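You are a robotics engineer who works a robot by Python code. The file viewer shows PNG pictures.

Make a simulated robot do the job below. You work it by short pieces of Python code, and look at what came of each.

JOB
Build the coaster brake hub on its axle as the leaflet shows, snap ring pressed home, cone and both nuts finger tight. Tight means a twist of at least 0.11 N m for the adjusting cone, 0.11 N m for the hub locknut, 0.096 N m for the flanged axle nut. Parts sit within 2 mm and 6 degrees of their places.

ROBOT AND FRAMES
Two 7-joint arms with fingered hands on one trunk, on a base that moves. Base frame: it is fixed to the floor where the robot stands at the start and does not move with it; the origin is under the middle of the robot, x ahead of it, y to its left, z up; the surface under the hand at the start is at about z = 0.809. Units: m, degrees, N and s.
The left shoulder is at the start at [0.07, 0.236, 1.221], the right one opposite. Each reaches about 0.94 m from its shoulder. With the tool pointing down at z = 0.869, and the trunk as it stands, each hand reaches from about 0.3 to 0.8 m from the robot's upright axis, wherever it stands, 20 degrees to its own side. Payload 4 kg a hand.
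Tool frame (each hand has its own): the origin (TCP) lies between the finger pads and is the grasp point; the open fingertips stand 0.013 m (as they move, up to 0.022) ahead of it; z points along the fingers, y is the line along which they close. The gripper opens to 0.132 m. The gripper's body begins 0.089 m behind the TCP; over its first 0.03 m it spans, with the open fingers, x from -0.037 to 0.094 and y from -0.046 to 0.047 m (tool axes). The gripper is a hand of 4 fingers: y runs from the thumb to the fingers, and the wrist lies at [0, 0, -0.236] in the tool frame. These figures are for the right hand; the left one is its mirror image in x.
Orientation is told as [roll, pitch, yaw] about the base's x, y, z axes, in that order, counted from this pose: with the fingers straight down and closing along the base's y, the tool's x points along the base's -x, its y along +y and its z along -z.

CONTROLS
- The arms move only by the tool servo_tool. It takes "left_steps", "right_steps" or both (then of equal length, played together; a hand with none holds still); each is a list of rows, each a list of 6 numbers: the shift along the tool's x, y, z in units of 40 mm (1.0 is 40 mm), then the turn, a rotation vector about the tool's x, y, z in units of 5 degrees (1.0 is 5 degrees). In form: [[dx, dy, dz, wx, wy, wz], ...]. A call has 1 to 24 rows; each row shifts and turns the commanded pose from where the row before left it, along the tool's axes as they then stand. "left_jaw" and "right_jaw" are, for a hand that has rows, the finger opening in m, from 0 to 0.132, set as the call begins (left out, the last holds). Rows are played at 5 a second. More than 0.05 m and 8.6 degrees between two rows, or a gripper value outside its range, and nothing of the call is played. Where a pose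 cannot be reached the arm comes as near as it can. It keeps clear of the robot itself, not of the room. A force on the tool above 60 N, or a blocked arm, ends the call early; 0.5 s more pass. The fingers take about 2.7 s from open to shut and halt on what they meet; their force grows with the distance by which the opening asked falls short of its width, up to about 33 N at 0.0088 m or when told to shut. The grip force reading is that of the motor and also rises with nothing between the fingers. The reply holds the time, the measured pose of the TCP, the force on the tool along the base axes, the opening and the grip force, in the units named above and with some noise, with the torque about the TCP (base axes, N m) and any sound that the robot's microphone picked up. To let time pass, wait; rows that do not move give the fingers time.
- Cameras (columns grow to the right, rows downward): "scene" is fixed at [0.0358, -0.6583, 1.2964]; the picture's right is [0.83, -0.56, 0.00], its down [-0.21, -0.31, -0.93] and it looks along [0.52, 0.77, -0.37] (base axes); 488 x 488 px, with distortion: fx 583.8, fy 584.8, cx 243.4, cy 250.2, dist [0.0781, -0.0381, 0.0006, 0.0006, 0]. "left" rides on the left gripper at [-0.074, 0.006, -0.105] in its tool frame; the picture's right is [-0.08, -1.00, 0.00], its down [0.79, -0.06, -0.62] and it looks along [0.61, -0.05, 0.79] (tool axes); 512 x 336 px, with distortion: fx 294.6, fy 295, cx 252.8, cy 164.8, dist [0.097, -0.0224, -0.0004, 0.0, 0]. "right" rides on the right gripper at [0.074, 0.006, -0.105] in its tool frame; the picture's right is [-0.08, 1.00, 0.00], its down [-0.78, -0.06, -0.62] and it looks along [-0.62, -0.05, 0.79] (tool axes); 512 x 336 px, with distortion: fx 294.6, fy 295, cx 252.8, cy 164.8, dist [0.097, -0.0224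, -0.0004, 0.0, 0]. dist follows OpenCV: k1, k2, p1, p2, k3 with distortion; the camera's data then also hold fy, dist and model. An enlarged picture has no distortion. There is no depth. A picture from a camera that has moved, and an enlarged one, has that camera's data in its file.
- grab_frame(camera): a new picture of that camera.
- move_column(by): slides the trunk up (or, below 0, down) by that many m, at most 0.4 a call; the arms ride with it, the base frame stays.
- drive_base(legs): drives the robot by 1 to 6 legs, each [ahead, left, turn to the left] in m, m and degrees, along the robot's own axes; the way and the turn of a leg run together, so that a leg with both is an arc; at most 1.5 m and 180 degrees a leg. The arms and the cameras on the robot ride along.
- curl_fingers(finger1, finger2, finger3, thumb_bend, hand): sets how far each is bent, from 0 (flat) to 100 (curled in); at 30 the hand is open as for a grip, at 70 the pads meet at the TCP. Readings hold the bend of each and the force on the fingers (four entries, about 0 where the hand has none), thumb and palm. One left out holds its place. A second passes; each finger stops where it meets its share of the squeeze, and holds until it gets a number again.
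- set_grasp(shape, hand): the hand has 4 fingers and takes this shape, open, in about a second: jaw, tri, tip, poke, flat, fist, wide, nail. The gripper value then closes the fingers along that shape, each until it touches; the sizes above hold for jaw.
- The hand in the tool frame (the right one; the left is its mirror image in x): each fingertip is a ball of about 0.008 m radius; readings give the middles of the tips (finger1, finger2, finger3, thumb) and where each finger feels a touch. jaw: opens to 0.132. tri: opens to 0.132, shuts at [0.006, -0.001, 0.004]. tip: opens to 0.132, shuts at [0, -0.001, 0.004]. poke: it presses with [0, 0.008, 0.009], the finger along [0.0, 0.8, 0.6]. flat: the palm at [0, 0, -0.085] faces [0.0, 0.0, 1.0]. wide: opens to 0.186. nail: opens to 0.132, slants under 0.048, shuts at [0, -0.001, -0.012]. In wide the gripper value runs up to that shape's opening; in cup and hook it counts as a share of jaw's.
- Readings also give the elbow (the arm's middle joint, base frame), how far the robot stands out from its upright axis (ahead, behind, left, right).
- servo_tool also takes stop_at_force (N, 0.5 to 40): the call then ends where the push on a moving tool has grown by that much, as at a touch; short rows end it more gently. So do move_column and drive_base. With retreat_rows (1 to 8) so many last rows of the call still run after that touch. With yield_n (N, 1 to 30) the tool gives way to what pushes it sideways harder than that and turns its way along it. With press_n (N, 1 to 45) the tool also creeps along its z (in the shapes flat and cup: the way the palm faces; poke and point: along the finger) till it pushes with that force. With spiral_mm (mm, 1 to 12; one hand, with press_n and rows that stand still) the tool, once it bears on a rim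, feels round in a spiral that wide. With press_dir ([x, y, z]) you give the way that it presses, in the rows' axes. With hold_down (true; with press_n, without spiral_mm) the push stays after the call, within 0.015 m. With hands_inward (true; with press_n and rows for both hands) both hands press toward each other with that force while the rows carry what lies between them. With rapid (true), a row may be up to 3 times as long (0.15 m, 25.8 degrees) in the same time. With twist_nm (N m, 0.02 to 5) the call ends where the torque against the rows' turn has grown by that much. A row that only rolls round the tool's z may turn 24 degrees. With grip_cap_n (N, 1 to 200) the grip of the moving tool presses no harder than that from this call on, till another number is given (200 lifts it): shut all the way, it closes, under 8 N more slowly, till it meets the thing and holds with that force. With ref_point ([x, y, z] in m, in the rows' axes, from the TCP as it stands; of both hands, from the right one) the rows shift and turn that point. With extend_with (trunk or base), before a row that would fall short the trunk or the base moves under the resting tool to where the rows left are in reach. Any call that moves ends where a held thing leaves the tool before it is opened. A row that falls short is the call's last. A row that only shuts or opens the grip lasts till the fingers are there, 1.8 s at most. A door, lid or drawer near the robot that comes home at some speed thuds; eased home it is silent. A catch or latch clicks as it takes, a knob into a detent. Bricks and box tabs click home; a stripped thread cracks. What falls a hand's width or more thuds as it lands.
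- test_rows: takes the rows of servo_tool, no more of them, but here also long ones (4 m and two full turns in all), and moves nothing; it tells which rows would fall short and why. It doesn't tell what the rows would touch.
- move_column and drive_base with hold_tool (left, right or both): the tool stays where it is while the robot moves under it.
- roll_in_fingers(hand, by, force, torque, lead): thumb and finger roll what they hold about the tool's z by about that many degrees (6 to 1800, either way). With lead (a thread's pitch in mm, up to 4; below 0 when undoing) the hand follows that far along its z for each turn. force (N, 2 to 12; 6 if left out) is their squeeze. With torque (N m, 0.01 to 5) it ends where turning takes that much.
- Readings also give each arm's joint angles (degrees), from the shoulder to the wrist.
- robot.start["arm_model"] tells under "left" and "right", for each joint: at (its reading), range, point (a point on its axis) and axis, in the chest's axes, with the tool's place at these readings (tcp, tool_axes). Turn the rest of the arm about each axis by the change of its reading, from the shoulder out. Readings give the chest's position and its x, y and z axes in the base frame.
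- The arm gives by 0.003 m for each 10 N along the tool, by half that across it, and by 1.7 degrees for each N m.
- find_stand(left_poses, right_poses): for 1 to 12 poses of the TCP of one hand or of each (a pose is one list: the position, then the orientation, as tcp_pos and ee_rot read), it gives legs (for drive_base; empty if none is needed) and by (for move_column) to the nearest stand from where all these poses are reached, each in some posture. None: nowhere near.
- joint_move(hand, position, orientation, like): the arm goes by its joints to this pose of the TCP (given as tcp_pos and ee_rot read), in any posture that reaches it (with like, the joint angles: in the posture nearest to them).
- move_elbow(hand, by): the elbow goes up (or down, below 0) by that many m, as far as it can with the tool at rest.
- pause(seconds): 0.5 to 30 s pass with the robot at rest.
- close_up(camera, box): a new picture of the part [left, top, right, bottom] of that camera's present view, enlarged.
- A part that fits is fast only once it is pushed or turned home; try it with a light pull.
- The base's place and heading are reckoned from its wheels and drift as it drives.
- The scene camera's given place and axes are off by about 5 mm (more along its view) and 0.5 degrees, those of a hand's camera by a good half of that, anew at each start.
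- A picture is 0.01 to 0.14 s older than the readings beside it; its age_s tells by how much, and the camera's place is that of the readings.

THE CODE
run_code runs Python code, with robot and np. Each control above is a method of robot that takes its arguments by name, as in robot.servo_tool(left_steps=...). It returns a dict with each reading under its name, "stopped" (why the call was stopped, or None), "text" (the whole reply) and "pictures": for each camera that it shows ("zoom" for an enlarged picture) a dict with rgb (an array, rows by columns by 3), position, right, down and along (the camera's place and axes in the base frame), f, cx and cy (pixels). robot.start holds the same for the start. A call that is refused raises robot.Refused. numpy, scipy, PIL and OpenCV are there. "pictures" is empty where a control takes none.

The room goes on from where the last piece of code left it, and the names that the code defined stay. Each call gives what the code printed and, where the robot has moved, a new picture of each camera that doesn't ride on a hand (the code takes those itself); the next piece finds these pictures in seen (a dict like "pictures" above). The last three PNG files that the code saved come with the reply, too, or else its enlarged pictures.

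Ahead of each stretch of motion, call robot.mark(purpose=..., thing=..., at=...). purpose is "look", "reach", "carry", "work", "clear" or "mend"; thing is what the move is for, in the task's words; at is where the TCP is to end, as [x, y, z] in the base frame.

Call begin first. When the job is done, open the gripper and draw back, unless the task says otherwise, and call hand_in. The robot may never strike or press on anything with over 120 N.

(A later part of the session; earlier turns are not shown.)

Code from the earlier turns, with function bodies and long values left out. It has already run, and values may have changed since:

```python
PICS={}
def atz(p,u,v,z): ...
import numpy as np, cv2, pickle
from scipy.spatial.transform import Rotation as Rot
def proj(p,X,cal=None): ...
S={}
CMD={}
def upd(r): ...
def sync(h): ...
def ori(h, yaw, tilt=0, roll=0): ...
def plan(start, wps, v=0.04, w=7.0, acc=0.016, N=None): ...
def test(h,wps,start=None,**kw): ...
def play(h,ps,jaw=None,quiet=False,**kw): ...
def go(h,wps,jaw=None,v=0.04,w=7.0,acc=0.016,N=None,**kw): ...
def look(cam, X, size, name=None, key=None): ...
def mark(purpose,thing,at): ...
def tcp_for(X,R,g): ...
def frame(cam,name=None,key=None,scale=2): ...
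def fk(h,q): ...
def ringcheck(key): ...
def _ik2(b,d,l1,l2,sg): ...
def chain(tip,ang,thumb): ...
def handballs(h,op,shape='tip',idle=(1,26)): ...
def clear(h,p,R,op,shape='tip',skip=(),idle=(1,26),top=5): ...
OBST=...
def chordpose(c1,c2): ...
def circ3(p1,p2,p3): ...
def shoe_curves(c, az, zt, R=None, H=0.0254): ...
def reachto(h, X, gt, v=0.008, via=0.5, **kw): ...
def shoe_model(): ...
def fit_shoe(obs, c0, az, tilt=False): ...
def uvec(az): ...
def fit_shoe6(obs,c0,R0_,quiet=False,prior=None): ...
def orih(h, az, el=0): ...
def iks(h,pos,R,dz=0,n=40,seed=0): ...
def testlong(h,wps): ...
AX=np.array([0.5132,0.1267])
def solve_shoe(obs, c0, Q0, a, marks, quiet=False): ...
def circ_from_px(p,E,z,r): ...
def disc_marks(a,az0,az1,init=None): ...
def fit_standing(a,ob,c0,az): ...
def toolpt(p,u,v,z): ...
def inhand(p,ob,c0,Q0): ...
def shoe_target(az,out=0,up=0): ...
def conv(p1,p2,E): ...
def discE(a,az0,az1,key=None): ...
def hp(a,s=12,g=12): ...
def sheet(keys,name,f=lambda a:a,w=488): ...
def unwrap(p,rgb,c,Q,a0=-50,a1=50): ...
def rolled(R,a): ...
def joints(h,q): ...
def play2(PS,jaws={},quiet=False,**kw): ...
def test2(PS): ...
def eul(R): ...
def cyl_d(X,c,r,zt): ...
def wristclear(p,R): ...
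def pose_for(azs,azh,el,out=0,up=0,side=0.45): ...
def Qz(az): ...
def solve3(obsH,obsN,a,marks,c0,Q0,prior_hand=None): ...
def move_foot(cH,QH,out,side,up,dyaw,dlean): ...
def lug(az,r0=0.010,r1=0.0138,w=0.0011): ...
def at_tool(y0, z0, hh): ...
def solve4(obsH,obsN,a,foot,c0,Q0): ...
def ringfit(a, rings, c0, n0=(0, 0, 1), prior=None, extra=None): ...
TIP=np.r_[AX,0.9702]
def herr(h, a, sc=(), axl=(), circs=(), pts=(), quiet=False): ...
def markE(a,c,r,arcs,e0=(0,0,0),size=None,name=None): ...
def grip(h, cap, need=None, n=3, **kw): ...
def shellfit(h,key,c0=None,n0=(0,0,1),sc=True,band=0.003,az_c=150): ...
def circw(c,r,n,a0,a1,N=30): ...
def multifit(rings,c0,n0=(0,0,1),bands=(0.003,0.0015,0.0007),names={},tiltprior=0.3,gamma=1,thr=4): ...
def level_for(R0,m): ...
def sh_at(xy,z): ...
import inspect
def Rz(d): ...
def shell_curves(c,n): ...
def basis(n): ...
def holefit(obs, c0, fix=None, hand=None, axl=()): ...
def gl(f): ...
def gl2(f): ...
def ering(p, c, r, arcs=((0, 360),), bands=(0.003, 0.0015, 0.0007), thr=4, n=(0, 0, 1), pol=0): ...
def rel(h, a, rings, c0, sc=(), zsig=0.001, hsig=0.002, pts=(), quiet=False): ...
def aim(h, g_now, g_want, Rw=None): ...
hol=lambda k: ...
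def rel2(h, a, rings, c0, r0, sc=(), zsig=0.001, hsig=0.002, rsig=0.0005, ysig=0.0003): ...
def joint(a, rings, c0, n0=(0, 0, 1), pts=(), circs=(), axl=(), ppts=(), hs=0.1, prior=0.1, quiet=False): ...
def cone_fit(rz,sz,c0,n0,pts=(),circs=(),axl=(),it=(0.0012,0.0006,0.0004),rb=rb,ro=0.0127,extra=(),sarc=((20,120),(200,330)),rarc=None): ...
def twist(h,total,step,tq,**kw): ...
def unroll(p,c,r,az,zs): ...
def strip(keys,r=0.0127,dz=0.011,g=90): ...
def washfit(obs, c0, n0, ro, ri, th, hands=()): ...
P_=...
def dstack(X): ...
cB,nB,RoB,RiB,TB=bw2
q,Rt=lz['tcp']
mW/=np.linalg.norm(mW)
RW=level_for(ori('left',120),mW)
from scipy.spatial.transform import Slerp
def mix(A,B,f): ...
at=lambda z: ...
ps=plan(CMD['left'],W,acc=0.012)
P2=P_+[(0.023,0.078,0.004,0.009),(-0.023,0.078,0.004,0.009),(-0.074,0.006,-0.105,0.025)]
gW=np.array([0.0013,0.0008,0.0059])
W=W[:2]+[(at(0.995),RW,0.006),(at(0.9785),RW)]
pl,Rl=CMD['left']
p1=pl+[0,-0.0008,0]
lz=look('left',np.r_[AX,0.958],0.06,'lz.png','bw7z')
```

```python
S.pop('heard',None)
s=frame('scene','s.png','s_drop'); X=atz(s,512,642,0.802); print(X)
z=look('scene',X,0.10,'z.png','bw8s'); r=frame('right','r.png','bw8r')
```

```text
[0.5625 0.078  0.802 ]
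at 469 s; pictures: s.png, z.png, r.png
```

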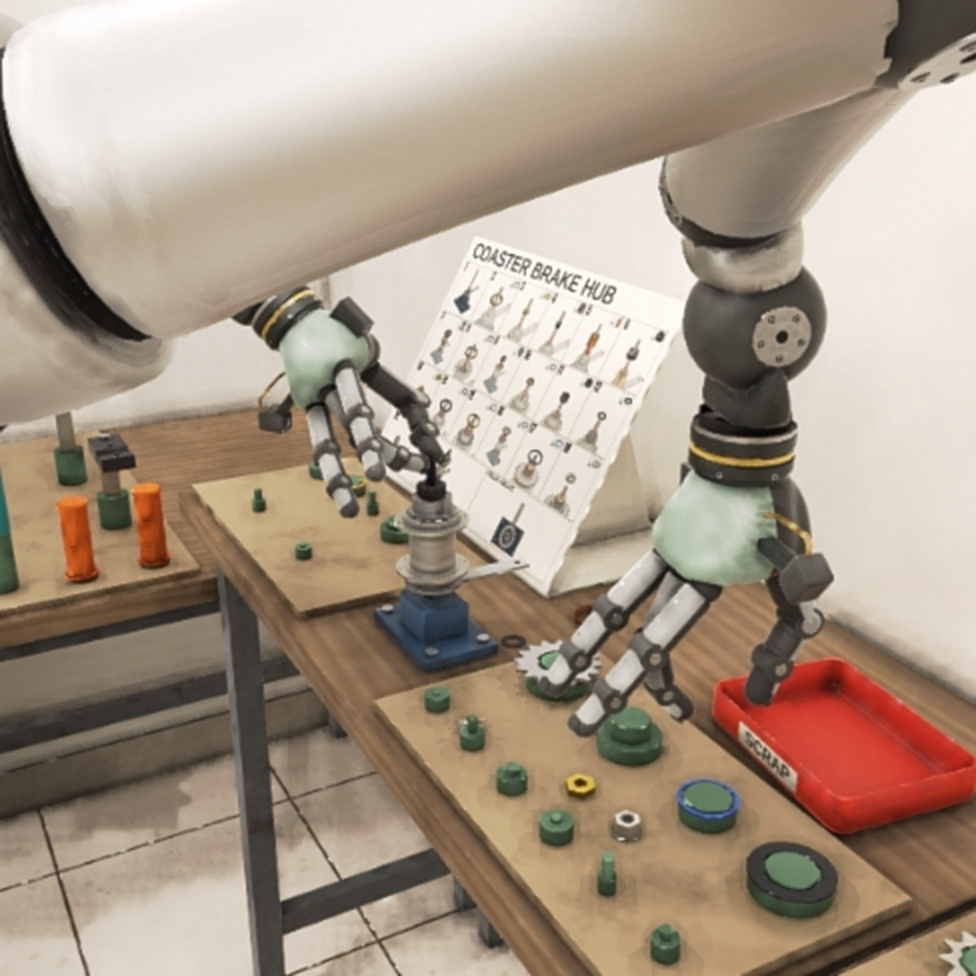

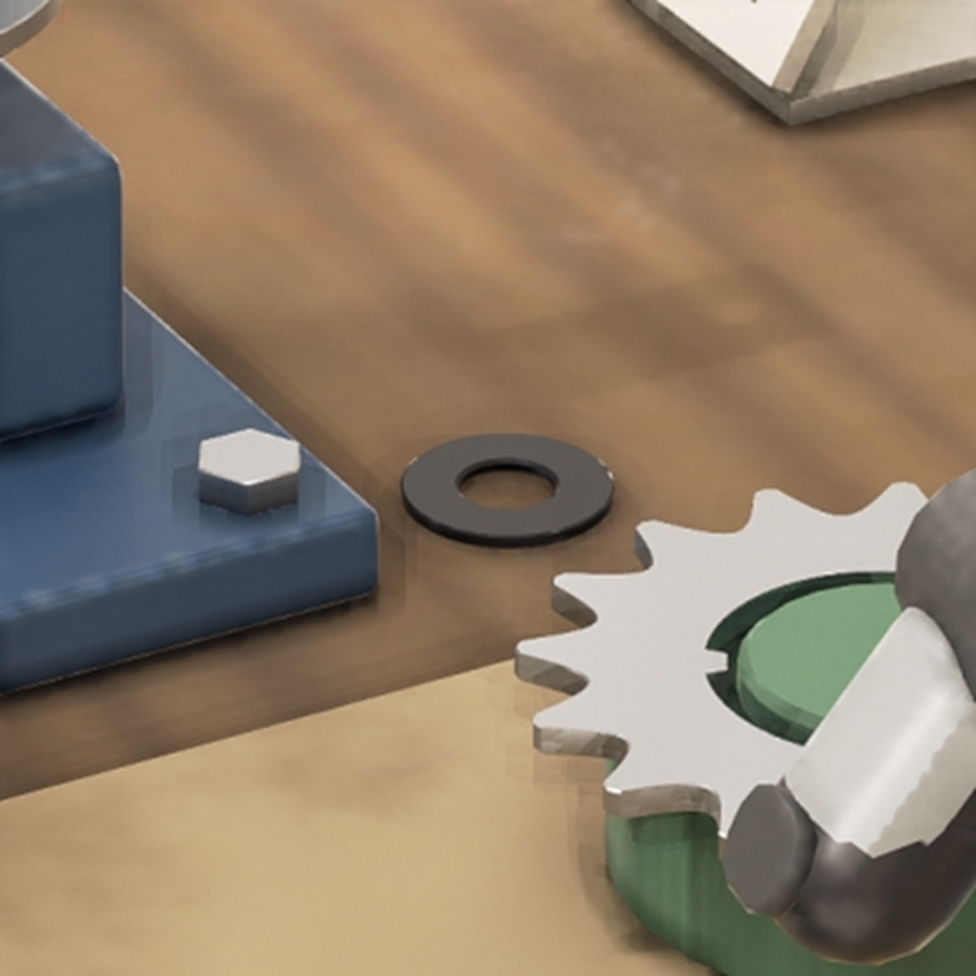

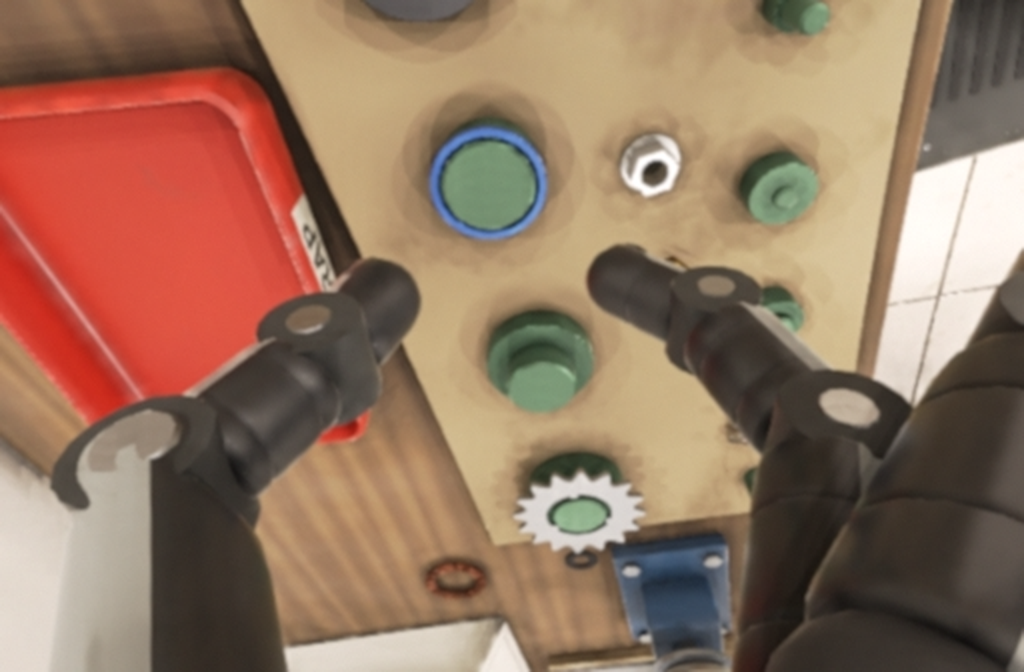

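```python
z=PICS['bw8s']
print('washer',atz(z,508,486,0.8024)); print('plate corner top',atz(z,376,510,0.811),'bottom',atz(z,376,597,0.801),'edge',atz(z,125,290,0.811),atz(z,0,598,0.811))
print('bolt',atz(z,249,456,0.8155),'block corner',atz(z,122,402,0.811),atz(z,120,170,0.8445)); print('board edge',atz(z,0,800,0.8103),atz(z,510,663,0.8103),'leaflet foot',atz(z,790,124,0.801))
za=look('scene',np.array([0.58,0.12,0.857]),0.08,'z.png','arm_s')
print(OBST)
```

```text
washer [0.5643 0.0778 0.8024]
plate corner top [0.5414 0.0685 0.811 ] bottom [0.5415 0.0686 0.801 ] edge [0.5465 0.1221 0.811 ] [0.5007 0.0748 0.811 ]
bolt [0.5326 0.0781 0.8155] block corner [0.5328 0.1018 0.811 ] [0.5254 0.0904 0.8445]
board edge [0.4805 0.0432 0.8103] [0.5356 0.037  0.8103] leaflet foot [0.639  0.1294 0.801 ]
(None, 0, 1, 2, 'board', ('f2', 'th'), 0.8103, 0.1, 0.637, 0.078, 0.13, 0.4, 0.8, 0.93, 'leaf', <code object <lambda> at 0x7ffa275eab10, file "<string>", line 43>, ('key',), 1000) ('handballs', 'OBST', 'items', 'np', 'hypot', 'max', 'sorted', 'round')
{'springpeg': (0.5798, 0.2448, 0.008, 0.823), 'springpin': (0.5798, 0.2448, 0.004, 0.835), 'wpeg': (0.4827, 0.3251, 0.009, 0.824), 'b1peg': (0.587, 0.3147, 0.0203, 0.8223), 'b1pin': (0.587, 0.3147, 0.0137, 0.8295), 'driver': (0.594, 0.385, 0.0212, 0.847), 'drivertop': (0.594, 0.385, 0.0172, 0.858), 'spacer': (0.6, 0.455, 0.02, 0.825), 'b2': (0.608, 0.525, 0.021, 0.8295), 'clpeg': (0.4967, 0.464, 0.008, 0.823), 'clpin': (0.4967, 0.464, 0.0045, 0.834), 'axle': (np.float64(0.5130222411503279), np.float64(0.1268864514997706), 0.0047, 0.9702), 'disc': (np.float64(0.5130222411503279), np.float64(0.1268864514997706), 0.025, 0.857), 'b1': (np.float64(0.5130222411503279), np.float64(0.1268864514997706), 0.021, 0.867), 'block0': (np.float64(0.49418359072768137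), np.float64(0.10860790532527083), 0.008, 0.8445), 'plate0': (np.float64(0.4838242773277383), np.float64(0.08448976638625316), 0.011, 0.815), 'block1': (np.float64(0.4951420482528836), np.float64(0.11856186730894261), 0.008, 0.8445), 'plate1': (np.float64(0.4859808067594434), np.float64(0.10688618084951468), 0.011, 0.8115), 'block2': (np.float64(0.49610050577808584), np.float64(0.1285158292926144), 0.008, 0.8445), 'plate2': (np.float64(0.4881373361911484), np.float64(0.1292825953127762), 0.011, 0.8115), 'block3': (np.float64(0.4970589633032881), np.float64(0.1384697912762862), 0.008, 0.8445), 'plate3': (np.float64(0.49029386562285343), np.float64(0.1516790097760377), 0.011, 0.8115), 'block4': (np.float64(0.4980174208284903), np.float64(0.148423753259958), 0.008, 0.8445), 'plate4': (np.float64(0.4924503950545585), np.float64(0.17407542423929923), 0.011, 0.815), 'block5': (np.float64(0.5111053260999234), np.float64(0.10697852753242702), 0.008, 0.8445), 'plate5': (np.float64(0.5087091822869179), np.float64(0.08209362257324757), 0.011, 0.8115), 'block6': (np.float64(0.5120637836251256), np.float64(0.1169324895160988), 0.008, 0.8445), 'plate6': (np.float64(0.5108657117186228), np.float64(0.10449003703650908), 0.011, 0.8115), 'block7': (np.float64(0.5130222411503279), np.float64(0.1268864514997706), 0.008, 0.8445), 'plate7': (np.float64(0.5130222411503279), np.float64(0.1268864514997706), 0.011, 0.8115), 'block8': (np.float64(0.5139806986755302), np.float64(0.1368404134834424), 0.008, 0.8445), 'plate8': (np.float64(0.515178770582033), np.float64(0.1492828659630321), 0.011, 0.8115), 'block9': (np.float64(0.5149391562007324), np.float64(0.14679437546711416), 0.008, 0.8445), 'plate9': (np.float64(0.517335300013738), np.float64(0.17167928042629363), 0.011, 0.8115), 'block10': (np.float64(0.5280270614721655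), np.float64(0.10534914973958322), 0.008, 0.8445), 'plate10': (np.float64(0.5335940872460974), np.float64(0.07969747876024197), 0.011, 0.815), 'block11': (np.float64(0.5289855189973677), np.float64(0.115303111723255), 0.008, 0.8445), 'plate11': (np.float64(0.5357506166778023), np.float64(0.10209389322350348), 0.011, 0.8115), 'block12': (np.float64(0.52994397652257), np.float64(0.1252570737069268), 0.008, 0.8445), 'plate12': (np.float64(0.5379071461095074), np.float64(0.124490307686765), 0.011, 0.8115), 'block13': (np.float64(0.5309024340477723), np.float64(0.13521103569059859), 0.008, 0.8445), 'plate13': (np.float64(0.5400636755412125), np.float64(0.14688672215002652), 0.011, 0.8115), 'block14': (np.float64(0.5318608915729744), np.float64(0.14516499767427038), 0.008, 0.8445), 'plate14': (np.float64(0.5422202049729175), np.float64(0.16928313661328803), 0.011, 0.815), 'stack': (np.float64(0.5132), np.float64(0.1267), 0.0152, 0.91)}
at 469 s; pictures: z.png
```

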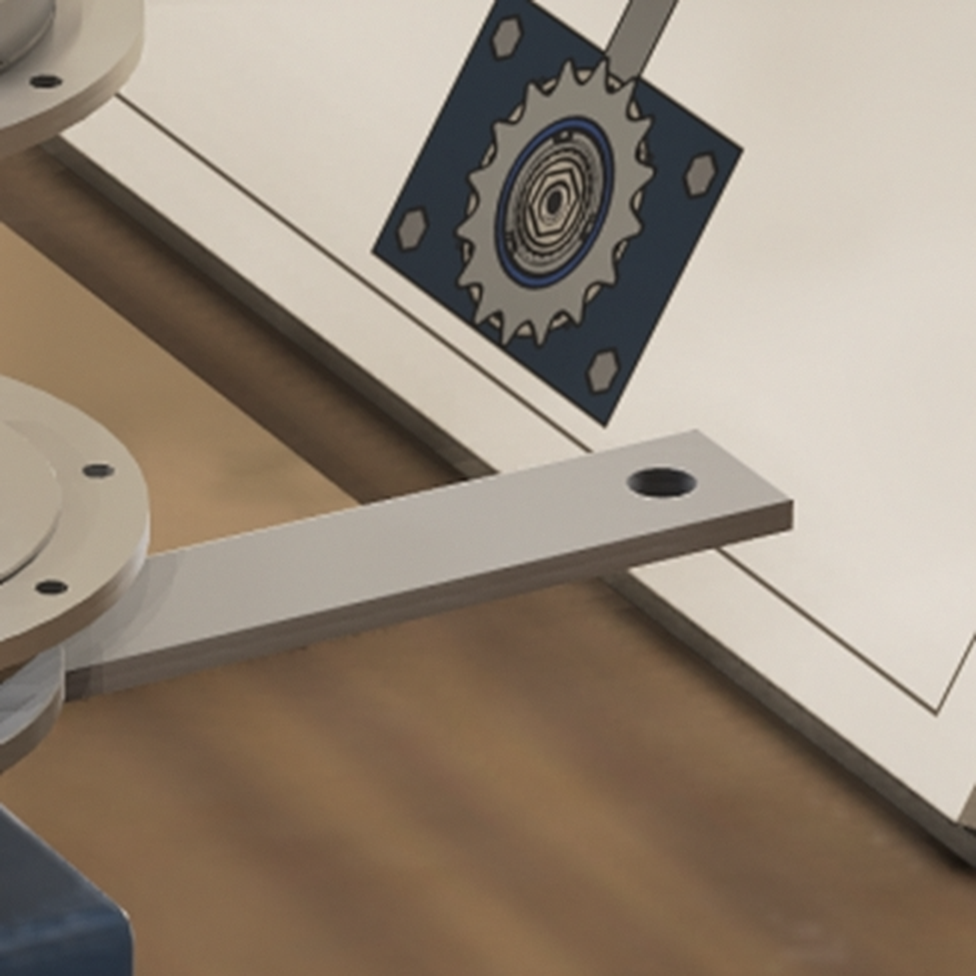

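```python
za=PICS['arm_s']; print([atz(za,*p_,0.8563) for p_ in ((793,500),(696,430),(66,668))])
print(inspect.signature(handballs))
for sh_ in ('nail','tip'):
    hb=handballs(0.02,sh_) if True else None
    print(sh_,len(hb))
    for b in hb: print('  ',b[0] if isinstance(b[0],str) else '',np.round(np.array(b[1])*1000,0) if isinstance(b[0],str) else b, round(b[2]*1000,1) if isinstance(b[0],str) else '')
```

```text
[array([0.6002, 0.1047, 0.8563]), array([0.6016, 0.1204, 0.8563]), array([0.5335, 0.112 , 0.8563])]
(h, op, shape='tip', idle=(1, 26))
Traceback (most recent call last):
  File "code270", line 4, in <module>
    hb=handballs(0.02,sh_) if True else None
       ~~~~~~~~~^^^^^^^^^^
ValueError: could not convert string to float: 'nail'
at 469 s; pictures: none, as the robot has not moved
```

```python
for sh_ in ('nail','tip'):
    hb=handballs('right',0.02,sh_)
    print(sh_,len(hb))
    print([(b[0],np.round(np.array(b[1])*1000).astype(int).tolist(),round(b[2]*1000,1)) for b in hb])
```

```text
nail 110
Traceback (most recent call last):
  File "code271", line 4, in <module>
    print([(b[0],np.round(np.array(b[1])*1000).astype(int).tolist(),round(b[2]*1000,1)) for b in hb])
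                                                                    ~~~~~^^^^^^^^^^^^^
TypeError: type str doesn't define __round__ method
at 469 s; pictures: none, as the robot has not moved
```

```python
hb=handballs('right',0.02,'nail')
print([(np.round(np.array(b[0])*1000).astype(int).tolist(),round(float(b[1])*1000,1),b[2]) for b in hb])
```

```text
[([0, 35, -88], 11.4, 'f2'), ([0, 40, -78], 8.2, 'f2'), ([0, 45, -68], 8.2, 'f2'), ([0, 50, -59], 8.2, 'f2'), ([0, 55, -49], 8.2, 'f2'), ([0, 55, -49], 11.4, 'f2'), ([0, 51, -41], 8.2, 'f2'), ([0, 48, -33], 8.2, 'f2'), ([0, 44, -26], 8.2, 'f2'), ([0, 41, -18], 8.2, 'f2'), ([0, 41, -18], 11.4, 'f2'), ([0, 35, -17], 8.2, 'f2'), ([0, 29, -15], 8.2, 'f2'), ([0, 24, -14], 8.2, 'f2'), ([0, 18, -12], 8.2, 'f2'), ([0, -35, -88], 13.0, 'th'), ([0, -41, -78], 9.8, 'th'), ([0, -46, -67], 9.8, 'th'), ([0, -52, -57], 9.8, 'th'), ([0, -57, -47], 9.8, 'th'), ([0, -57, -47], 13.0, 'th'), ([0, -53, -39], 9.8, 'th'), ([0, -49, -32], 9.8, 'th'), ([0, -45, -25], 9.8, 'th'), ([0, -40, -18], 9.8, 'th'), ([0, -40, -18], 13.0, 'th'), ([0, -35, -16], 9.8, 'th'), ([0, -30, -15], 9.8, 'th'), ([0, -25, -13], 9.8, 'th'), ([0, -20, -12], 9.8, 'th'), ([-23, 35, -88], 11.4, 'idle1'), ([-23, 42, -80], 8.2, 'idle1'), ([-23, 50, -72], 8.2, 'idle1'), ([-23, 57, -63], 8.2, 'idle1'), ([-23, 64, -55], 8.2, 'idle1'), ([-23, 64, -55], 11.4, 'idle1'), ([-23, 70, -49], 8.2, 'idle1'), ([-23, 75, -42], 8.2, 'idle1'), ([-23, 81, -36], 8.2, 'idle1'), ([-23, 86, -29], 8.2, 'idle1'), ([-23, 86, -29], 11.4, 'idle1'), ([-23, 91, -25], 8.2, 'idle1'), ([-23, 95, -21], 8.2, 'idle1'), ([-23, 99, -17], 8.2, 'idle1'), ([-23, 103, -12], 8.2, 'idle1'), ([-23, 35, -88], 11.4, 'idle26'), ([-23, 40, -78], 8.2, 'idle26'), ([-23, 45, -69], 8.2, 'idle26'), ([-23, 50, -59], 8.2, 'idle26'),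 ([-23, 56, -49], 8.2, 'idle26'), ([-23, 56, -49], 11.4, 'idle26'), ([-23, 59, -41], 8.2, 'idle26'), ([-23, 63, -34], 8.2, 'idle26'), ([-23, 67, -26], 8.2, 'idle26'), ([-23, 71, -18], 8.2, 'idle26'), ([-23, 71, -18], 11.4, 'idle26'), ([-23, 73, -13], 8.2, 'idle26'), ([-23, 75, -7], 8.2, 'idle26'), ([-23, 77, -2], 8.2, 'idle26'), ([-23, 79, 4], 8.2, 'idle26'), ([23, 35, -88], 11.4, 'idle1'), ([23, 42, -80], 8.2, 'idle1'), ([23, 50, -72], 8.2, 'idle1'), ([23, 57, -63], 8.2, 'idle1'), ([23, 64, -55], 8.2, 'idle1'), ([23, 64, -55], 11.4, 'idle1'), ([23, 70, -49], 8.2, 'idle1'), ([23, 75, -42], 8.2, 'idle1'), ([23, 81, -36], 8.2, 'idle1'), ([23, 86, -29], 8.2, 'idle1'), ([23, 86, -29], 11.4, 'idle1'), ([23, 91, -25], 8.2, 'idle1'), ([23, 95, -21], 8.2, 'idle1'), ([23, 99, -17], 8.2, 'idle1'), ([23, 103, -12], 8.2, 'idle1'), ([23, 35, -88], 11.4, 'idle26'), ([23, 40, -78], 8.2, 'idle26'), ([23, 45, -69], 8.2, 'idle26'), ([23, 50, -59], 8.2, 'idle26'), ([23, 56, -49], 8.2, 'idle26'), ([23, 56, -49], 11.4, 'idle26'), ([23, 59, -41], 8.2, 'idle26'), ([23, 63, -34], 8.2, 'idle26'), ([23, 67, -26], 8.2, 'idle26'), ([23, 71, -18], 8.2, 'idle26'), ([23, 71, -18], 11.4, 'idle26'), ([23, 73, -13], 8.2, 'idle26'), ([23, 75, -7], 8.2, 'idle26'), ([23, 77, -2], 8.2, 'idle26'), ([23, 79, 4], 8.2, 'idle26'), ([-22, -28, -103], 18.0, 'palm'), ([-22, -28, -130], 18.0, 'palm'), ([-22, 0, -103], 18.0, 'palm'), ([-22, 0, -130], 18.0, 'palm'), ([-22, 28, -103], 18.0, 'palm'), ([-22, 28, -130], 18.0, 'palm'), ([0, -28, -103], 18.0, 'palm'), ([0, -28, -130], 18.0, 'palm'), ([0, 0, -103], 18.0, 'palm'), ([0, 0, -130], 18.0, 'palm'), ([0, 28, -103], 18.0, 'palm'), ([0, 28, -130], 18.0, 'palm'), ([22, -28, -103], 18.0, 'palm'), ([22, -28, -130], 18.0, 'palm'), ([22, 0, -103], 18.0, 'palm'), ([22, 0, -130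], 18.0, 'palm'), ([22, 28, -103], 18.0, 'palm'), ([22, 28, -130], 18.0, 'palm'), ([80, 6, -110], 21.0, 'cam'), ([-40, 0, -115], 16.0, 'box')]
at 469 s; pictures: none, as the robot has not moved
```

```python
l6=PICS['bw6z']; s6=PICS['bw6s']; l7=PICS['bw7z']; s7=PICS['bw7s']
hole=[(414,376),(440,357),(490,351),(540,359),(566,378),(540,398),(490,405),(445,401)]; outer=[(400,320),(480,312),(600,322),(662,375),(620,415),(540,438),(460,441)]
c,n,g,m,e=joint(l6,[(s6,hole,RiB,0),(s6,outer,RoB,0),(l6,[(416,440),(460,436),(520,438),(570,445),(588,452),(540,455),(480,452)],RiB,0),(l6,[(345,425),(420,419),(520,423),(620,437),(660,448),(600,465),(500,461),(400,450)],RoB,0)],TIP+[0,0,0.008],pts=[(TIP,500,300)],axl=[(512,10),(503,240)])
q7,R7=l7['tcp']
e7=herr('left',l7,sc=[(s7,S['left_fingertips'][1],337,398)],axl=[(487,120),(477,490)],pts=[(TIP,472,540),(np.r_[AX,0.9449],489,115)])
print('washer centre would be',(q7+e7+R7@g-TIP)*1000)
def boxd(X,c,half,ang,z0,z1):
    u=uvec(ang)[:2]; d=X[:2]-np.array(c); a=abs(d@u)-half[0]; b=abs(d@np.array([-u[1],u[0]]))-half[1]; h_=max(X[2]-z1,z0-X[2])
    v=np.array([a,b,h_]); return np.linalg.norm(np.maximum(v,0))+min(v.max(),0)
def cyld(X,c,r,z0,z1):
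    v=np.array([np.linalg.norm(X[:2]-np.array(c))-r,max(X[2]-z1,z0-X[2])]); return np.linalg.norm(np.maximum(v,0))+min(v.max(),0)
U=uvec(-5.5)[:2]; V=np.array([-U[1],U[0]])
ENV={'plate':lambda X:boxd(X,AX,(0.0337,0.0552),-5.5,0.79,0.811),'bolt':lambda X:cyld(X,(0.5326,0.0781),0.0055,0.79,0.8155),'block':lambda X:boxd(X,AX,(0.0225,0.0245),-5.5,0.79,0.8445),
 'arm':lambda X:boxd(X,np.array([0.6009,0.1126])-uvec(-6.3)[:2]*0.035,(0.035,0.008),-6.3,0.8535,0.8563),'disc':lambda X:cyld(X,AX,0.025,0.853,0.92),'flange':lambda X:cyld(X,AX,0.032,0.867,0.9135),'axle':lambda X:cyld(X,AX,0.0047,0.9,0.9702),'cone':lambda X:cyld(X,AX,0.013,0.9,0.9449),'driver':lambda X:cyld(X,AX,0.0172,0.9,0.9351),
 'rboard':lambda X:boxd(X,np.array([0.609,0.030])-U*0.105-V*0.2,(0.105,0.2),-5.5,0.79,0.8103),'rusty':lambda X:cyld(X,(0.650,0.070),0.021,0.79,0.8075),'sprocket':lambda X:cyld(X,(0.544,-0.014),0.0355,0.79,0.835),
 'leaf':lambda X:np.hypot(max(0.129-X[1],0),max((0.639+0.55*(X[2]-0.801)-X[0])*0.87,0)),'tray':lambda X:boxd(X,(0.69,-0.20),(0.08,0.096),-5.5,0.79,0.835),
 'shellpeg':lambda X:min(cyld(X,(0.534,-0.112),0.0245,0.79,0.8225),cyld(X,(0.534,-0.112),0.015,0.79,0.84)),'srpeg':lambda X:min(cyld(X,(0.4346,-0.103),0.0113,0.79,0.8223),cyld(X,(0.4346,-0.103),0.0065,0.79,0.828)),
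 'bwpeg':lambda X:cyld(X,(0.4461,0.0136),0.01,0.79,0.825),'swpeg':lambda X:min(cyld(X,(0.441,-0.045),0.0093,0.79,0.8223),cyld(X,(0.441,-0.045),0.004,0.79,0.835)),'sw':lambda X:cyld(X,(0.447,-0.034),0.012,0.79,0.826),
 'peg2':lambda X:min(cyld(X,(0.429,-0.162),0.012,0.79,0.8223),cyld(X,(0.429,-0.162),0.004,0.79,0.826)),'fnut':lambda X:cyld(X,(0.469,-0.186),0.0105,0.79,0.822),'lock':lambda X:cyld(X,(0.4714,-0.1332),0.0113,0.79,0.8165),
 'snap':lambda X:cyld(X,(0.525,-0.202),0.0205,0.79,0.827),'cap':lambda X:cyld(X,(0.517,-0.282),0.0265,0.79,0.827)}
def env(h,p,R,op,shape,skip=(),top=5,idle=(1,26)):
    best={}
    for g_,r_,nm in handballs(h,op,shape,idle):
        X=p+R@np.array(g_)
        for k,f in ENV.items():
            if k in skip: continue
            d=f(X)-r_
            if d<best.get((k,nm),9): best[(k,nm)]=d
    return [(round(float(d)*1000,1),)+k for k,d in sorted(best.items(),key=lambda t:t[1])[:top]]
W0=np.array([0.5643,0.0778,0.801])
for yaw,tgt in ((240,(0.595,0.060)),(235,(0.594,0.058)),(240,(0.592,0.056)),(245,(0.592,0.054))):
    R_=ori('left',yaw); print(yaw,tgt,env('left',np.r_[tgt,0.801-0.0037],R_,0.021,'nail'))
for op in (0.06,0.08,0.10):
    R_=rolled(ori('left',240),3); th=[b for b in handballs('left',op,'tip') if b[2]=='th'][-1][0]
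    print(op,np.round(th,3),env('left',W0+[0,0,0.0095]-R_@np.array(th),R_,op,'tip',idle=(1,)))
```

```text
top-TIP [0.1 0.7 8.6] n [-0.031 -0.015  0.999] tilt 2.0 hand [0.5 0.5 0.1] in tool [2.3 1.1 5.9] [ 0.766  0.019 -0.643] maxres 0.55
hand err [ 0.7  2.4 -0. ] res [-0.09  1.25  0.15 -0.27] 1.25
washer centre would be [-0.3417  1.9241 -3.9299]
240 (0.595, 0.06) [(1.4, 'rusty', 'idle26'), (3.4, 'block', 'th'), (4.5, 'plate', 'th'), (5.7, 'rusty', 'f2'), (8.7, 'bolt', 'th')]
235 (0.594, 0.058) [(3.3, 'block', 'th'), (5.2, 'plate', 'th'), (6.4, 'rboard', 'f2'), (6.4, 'rusty', 'idle26'), (8.5, 'arm', 'th')]
240 (0.592, 0.056) [(1.9, 'plate', 'th'), (2.9, 'rusty', 'idle26'), (4.7, 'block', 'th'), (5.7, 'bolt', 'th'), (6.1, 'rboard', 'f2')]
245 (0.592, 0.054) [(0.3, 'rusty', 'idle26'), (0.8, 'plate', 'th'), (5.0, 'bolt', 'th'), (6.4, 'rboard', 'f2'), (8.5, 'rusty', 'f2')]
0.06 [ 0.    -0.04   0.005] [(6.8, 'flange', 'th'), (7.1, 'plate', 'th'), (7.6, 'bolt', 'th'), (8.5, 'rusty', 'f2'), (9.7, 'arm', 'th')]
0.08 [ 0.    -0.05   0.005] [(10.7, 'plate', 'th'), (11.6, 'bolt', 'th'), (11.7, 'flange', 'th'), (12.7, 'arm', 'th'), (13.3, 'rusty', 'f2')]
0.1 [ 0.    -0.06   0.005] [(11.8, 'plate', 'th'), (15.4, 'bolt', 'th'), (16.3, 'arm', 'th'), (19.2, 'flange', 'th'), (21.9, 'block', 'th')]
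at 469 s; pictures: none, as the robot has not moved
```

```python
sync('left'); pl,Rl=CMD['left']
RDg=rolled(ori('left',237),3); gTh=np.array([0,-0.0497,0.0042])
pDrag=W0+[0,0,0.0095]-RDg@gTh; print(pDrag)
p1=pl+Rl@np.array([0,0,-0.03])+[0,0,0.02]
mark('mend','black washer',pDrag)
play('left',[(pl,Rl),(pl+(p1-pl)*0.3,Rl),(pl+(p1-pl)*0.7,Rl),(p1,Rl)],jaw=0.04)
print(env('left',*CMD['left'],0.132,'tip',idle=(1,)))
W=[(np.array([0.535,0.10,1.02]),mix(Rl,RDg,0.55),0.03),(pDrag+[0,0,0.12],RDg,0.03),(pDrag+[0,0,0.02],RDg)]
ps=plan(CMD['left'],W,w=8.3); print(len(ps),[env('left',p_,R_,0.10,'tip',top=1,idle=(1,))[0] for p_,R_ in ps]); t=test('left',W,w=8.3)
R_=ori('left',237); print(iks('left',np.r_[0.595,0.058,0.797],R_,n=3),iks('left',np.r_[AX,0.96],R_,n=3),iks('left',pDrag+0.036*np.r_[uvec(327)[:2],0],RDg,n=3))
```

```text
[0.6057 0.0509 0.8173]
t=470.7 left pos [0.4989, 0.1534, 1.0069] rot [-1.4, 50.0, 119.2] F [-0.6, 0.8, -0.5] M [0.0, 0.01, -0.01] open 0.0399 grip 0.0 ff [0.0, 0.0, 0.1, 0.0, 0.0, 0.1] stopped None
   tips [[-0.0235, 0.1025, -0.0125], [0.0002, 0.0282, 0.0048], [0.0231, 0.0989, -0.0095], [-0.0003, -0.0295, 0.0031]] bend [0.0, 58.0, 3.0, 58.0] q [107.2, 76.2, -111.5, 131.5, -33.8, 3.2, -4.2]
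   meas-cmd mm [ 0.6  1.7 -0.8] deg [-0.06 -0.1   0.18]
    ["left joints allow a turn about the tool's z of: [170.0, -170.0]"]
[(72.9, 'axle', 'f2'), (73.0, 'axle', 'th'), (79.8, 'cone', 'f2'), (80.4, 'cone', 'th'), (83.8, 'driver', 'f2')]
21 [(58.8, 'axle', 'f2'), (57.5, 'axle', 'f2'), (57.4, 'axle', 'f2'), (55.5, 'axle', 'th'), (52.6, 'axle', 'th'), (49.0, 'axle', 'th'), (44.8, 'axle', 'th'), (40.2, 'axle', 'th'), (35.9, 'axle', 'th'), (30.6, 'axle', 'th'), (22.8, 'axle', 'th'), (14.4, 'axle', 'th'), (10.5, 'axle', 'th'), (7.3, 'axle', 'th'), (14.2, 'axle', 'th'), (20.0, 'disc', 'th'), (19.0, 'flange', 'th'), (13.6, 'flange', 'th'), (10.0, 'flange', 'th'), (9.6, 'flange', 'th'), (9.6, 'flange', 'th')]
every row is in reach
left fingertips at the last pose, as now bent (base frame): [[0.681, -0.023, 0.855], [0.631, 0.036, 0.834], [0.703, 0.017, 0.853], [0.583, 0.067, 0.832]]
[([87.0, 9.0, -107.0, 66.0, -73.0, 4.0, 115.0], 11.0), ([97.0, 5.0, -128.0, 72.0, -56.0, 18.0, 127.0], 19.0)] [([117.0, 25.0, -118.0, 105.0, -68.0, 20.0, 134.0], 16.0)] [([89.0, 3.0, -109.0, 55.0, -70.0, 9.0, 112.0], 14.0)]
at 471 s; pictures: scene
```

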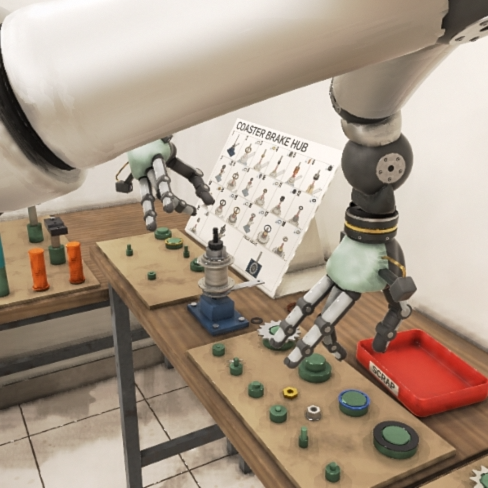

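```python
W=[(np.array([0.54,0.095,1.03]),mix(Rl,RDg,0.55),0.03),(pDrag+[0,0,0.175],RDg,0.03),(pDrag+[0.001,-0.001,0.018],RDg)]
ps=plan(CMD['left'],W,w=8.3); cl=[env('left',p_,R_,0.085,'tip',top=1,idle=(1,))[0] for p_,R_ in ps]; print(len(ps),min(cl)); t=test('left',W,w=8.3)
if 'every row' in t['text'] and min(cl)[0]>8:
    upd(robot.set_grasp(shape='nail',hand='left'))
    go('left',W,w=8.3,jaw=0.08)
    lz=look('left',W0+[0,0,0.012],0.07,'lz.png','bw9z'); sz=look('scene',W0+[0,0,0.015],0.07,'z.png','bw9s')
```

```text
22 (12.1, 'flange', 'th')
every row is in reach
left fingertips at the last pose, as now bent (base frame): [[0.682, -0.024, 0.853], [0.632, 0.035, 0.832], [0.704, 0.016, 0.851], [0.584, 0.066, 0.83]]
t=476.5 left pos [0.6081, 0.0497, 0.8339] rot [3.0, 0.2, -122.7] F [-0.5, -0.5, -0.4] M [-0.05, -0.03, 0.01] open 0.0803 grip 0.0 ff [0.0, 0.0, 0.1, 0.1, 0.1, 0.1] stopped None
   tips [[-0.0235, 0.1025, -0.0125], [0.0006, 0.0474, 0.0055], [0.0235, 0.101, -0.0111], [0.0004, -0.0494, 0.004]] bend [1.0, 46.0, 1.0, 46.0] q [97.2, 9.3, -117.3, 73.9, -64.0, 11.8, 123.7]
   meas-cmd mm [ 1.4 -0.2 -1.4] deg [ 0.17 -0.11  0.3 ]
    ["left joints allow a turn about the tool's z of: [310.0, -60.0]"]
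at 477 s; pictures: scene, lz.png, z.png
```

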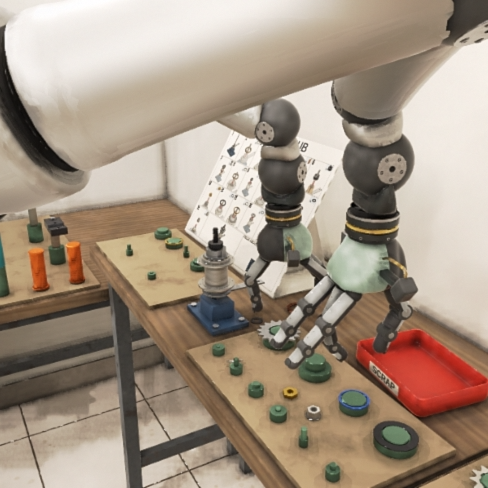

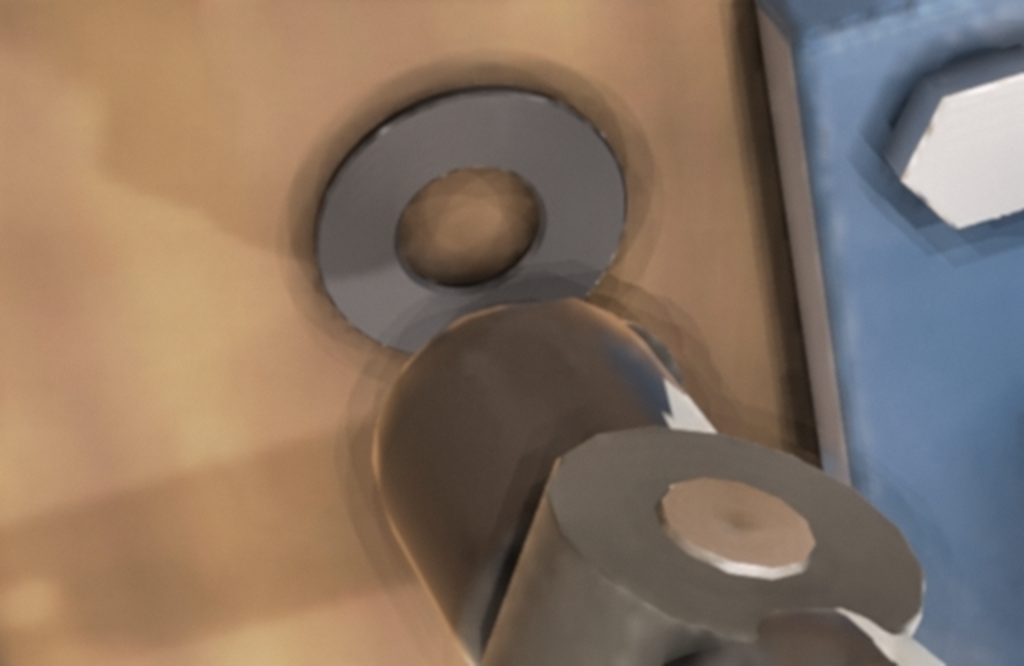

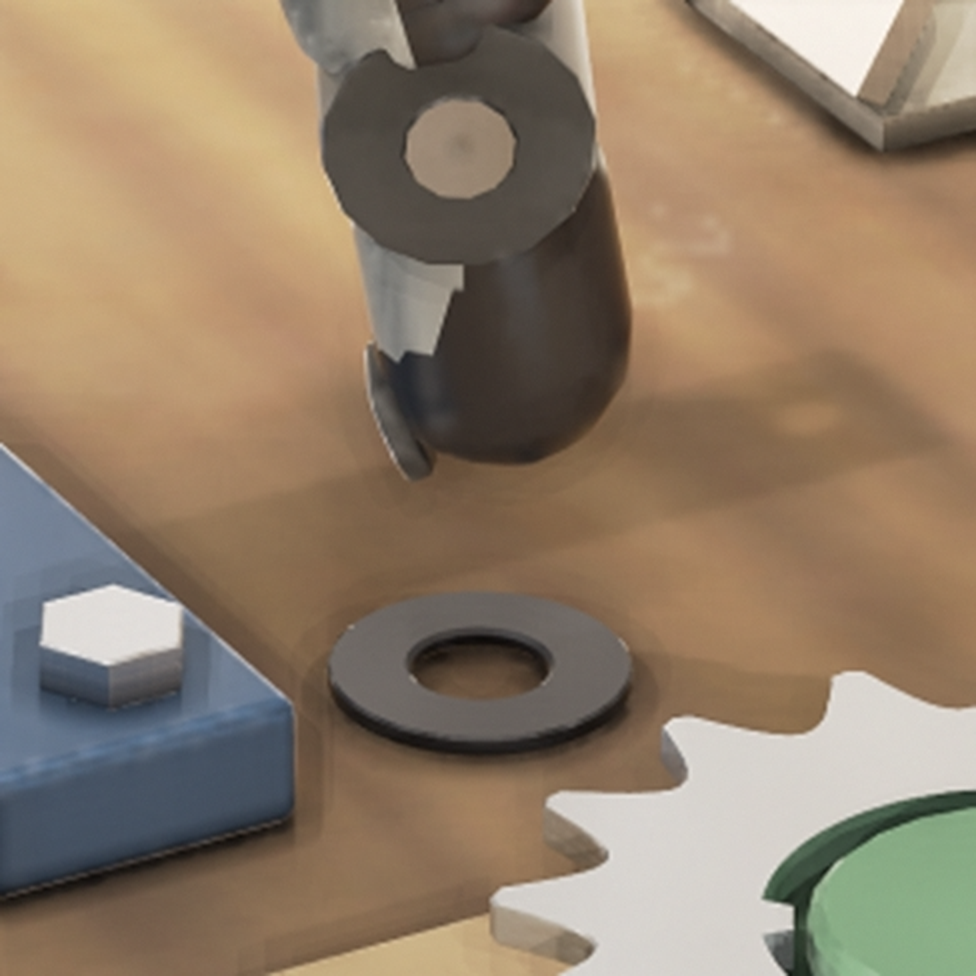

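```python
lz=PICS['bw9z']; sz=PICS['bw9s']; q,Rt=lz['tcp']; ft=np.array(S['left_fingertips']); Wt=atz(sz,481,668,0.8024); print(Wt)
e=herr('left',lz,sc=[(sz,ft[3],501,332)],pts=[(Wt,470,229)])
ball_=q+e+Rt@ft[3]; ud=np.r_[uvec(327)[:2],0]; want=Wt+0.007*ud+[0,0,0.0095]; print('ball',ball_,'move',(want-ball_)*1000,'finger bottom',(q+e+Rt@ft[1])[2]-0.009-ball_[2]+want[2])
pl,Rl=CMD['left']; p1=pl+want-ball_
play('left',[(np.r_[pl[:2]+(p1-pl)[:2]*f_,p1[2]+d/1000],Rl) for f_,d in ((0.5,11),(1,7),(1,4),(1,2),(1,0.5),(1,-1),(1,-2.5))],stop_at_force=2.0)
lz=look('left',W0+[0,0,0.005],0.07,'lz.png','bw10z'); sz=look('scene',W0+[0,0,0.008],0.07,'z.png','bw10s')
```

```text
[0.5642 0.0776 0.8024]
hand err [-0.8  1.5  1.3] res [0.06 0.04] 0.08
ball [0.5662 0.0781 0.8286] move [  3.856   -4.3712 -16.7318] finger bottom 0.8064688526539172
t=478.6 left pos [0.6119, 0.0467, 0.8181] rot [3.0, 0.2, -122.7] F [-0.2, 0.4, 0.4] M [0.01, 0.0, 0.0] open 0.0804 grip 0.1 ff [0.1, 0.1, 0.0, 0.0, 0.2, 0.0] stopped stopped in row 7 (left hand): the force on the tool changed by as much as was asked; the commanded pose now lies on the row's line, as far along as the tool got
   tips [[-0.0235, 0.1025, -0.0125], [0.0006, 0.0474, 0.0055], [0.0235, 0.101, -0.0111], [0.0004, -0.0494, 0.004]] bend [1.0, 46.0, 1.0, 46.0] q [95.2, 7.8, -117.8, 70.9, -63.2, 11.5, 122.6]
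   meas-cmd mm [0. 0. 0.] deg [0. 0. 0.]
    ["left joints allow a turn about the tool's z of: [310.0, -60.0]", "stopped in row 7 (left hand): the force on the tool changed by as much as was asked; the commanded pose now lies on the row's line, as far along as the tool got"]
at 479 s; pictures: scene, lz.png, z.png
```

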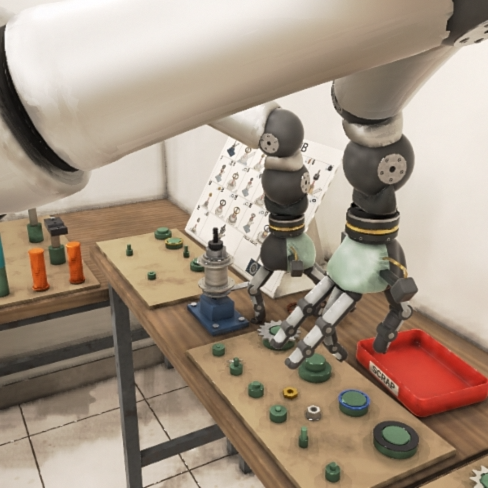

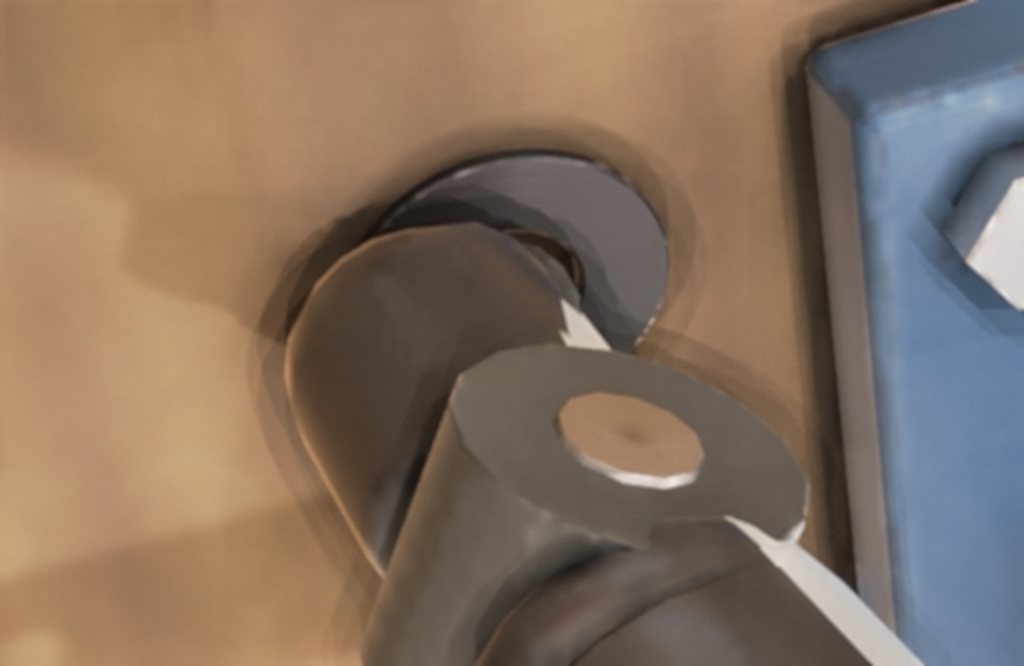

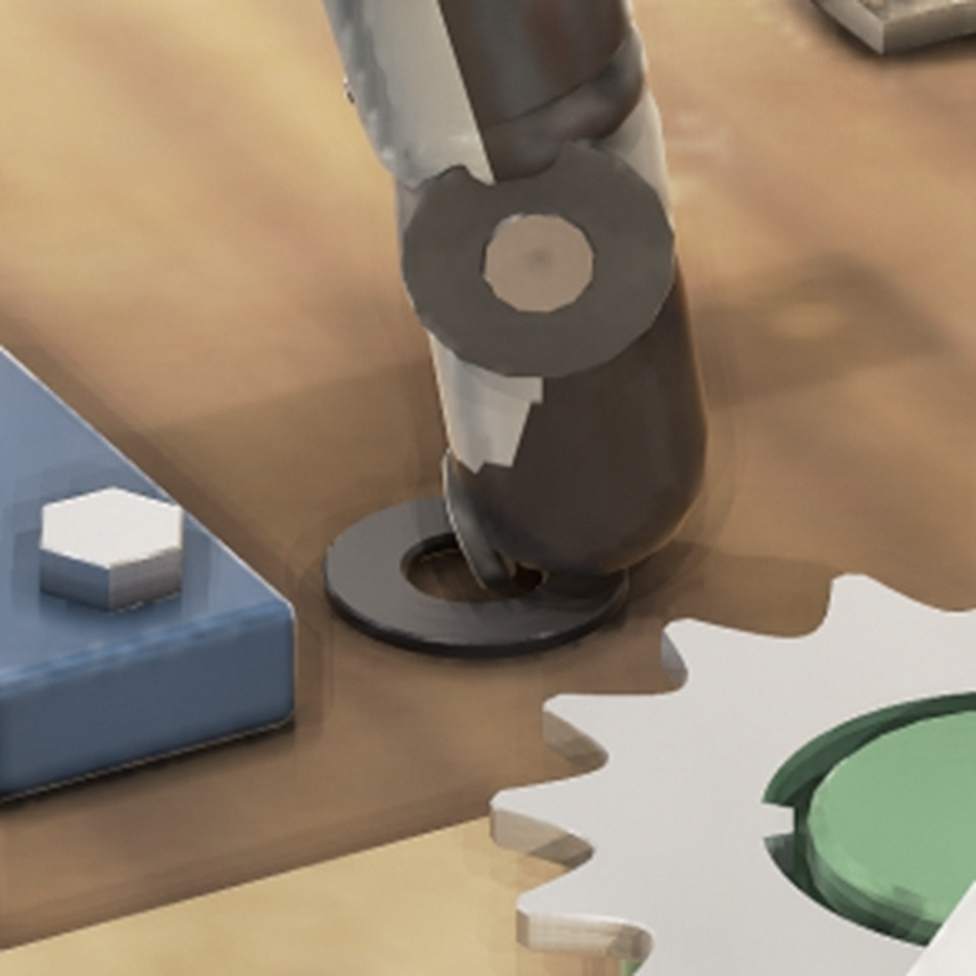

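```python
pl,Rl=CMD['left']; dv=np.r_[0.5948-Wt[0],0.0580-Wt[1],0]
play('left',[(pl+dv*f_,Rl) for f_ in (0,0.05,0.15,0.3,0.45,0.6,0.75,0.88,0.97,1.02)],press_n=2.0); sync('left')
sz=look('scene',np.array([0.592,0.06,0.808]),0.08,'z.png','bw11s'); lz=look('left',np.array([0.592,0.06,0.805]),0.07,'lz.png','bw11z')
```

```text
t=481.1 left pos [0.6426, 0.0262, 0.8157] rot [2.8, 0.2, -122.6] F [-1.3, -0.4, 2.2] M [0.1, 0.13, 0.01] open 0.0803 grip 0.1 ff [0.0, 0.1, 0.1, 0.0, 2.7, 0.1] stopped None
   tips [[-0.0235, 0.1025, -0.0125], [0.0006, 0.0474, 0.0055], [0.0235, 0.101, -0.0111], [-0.0005, -0.0511, 0.0044]] bend [1.0, 46.0, 1.0, 46.0] q [93.4, 0.3, -119.7, 56.7, -63.7, 17.1, 117.6]
   meas-cmd mm [0. 0. 0.] deg [0. 0. 0.]
    ["left joints allow a turn about the tool's z of: [310.0, -70.0]"]
at 481 s; pictures: scene, z.png, lz.png
```

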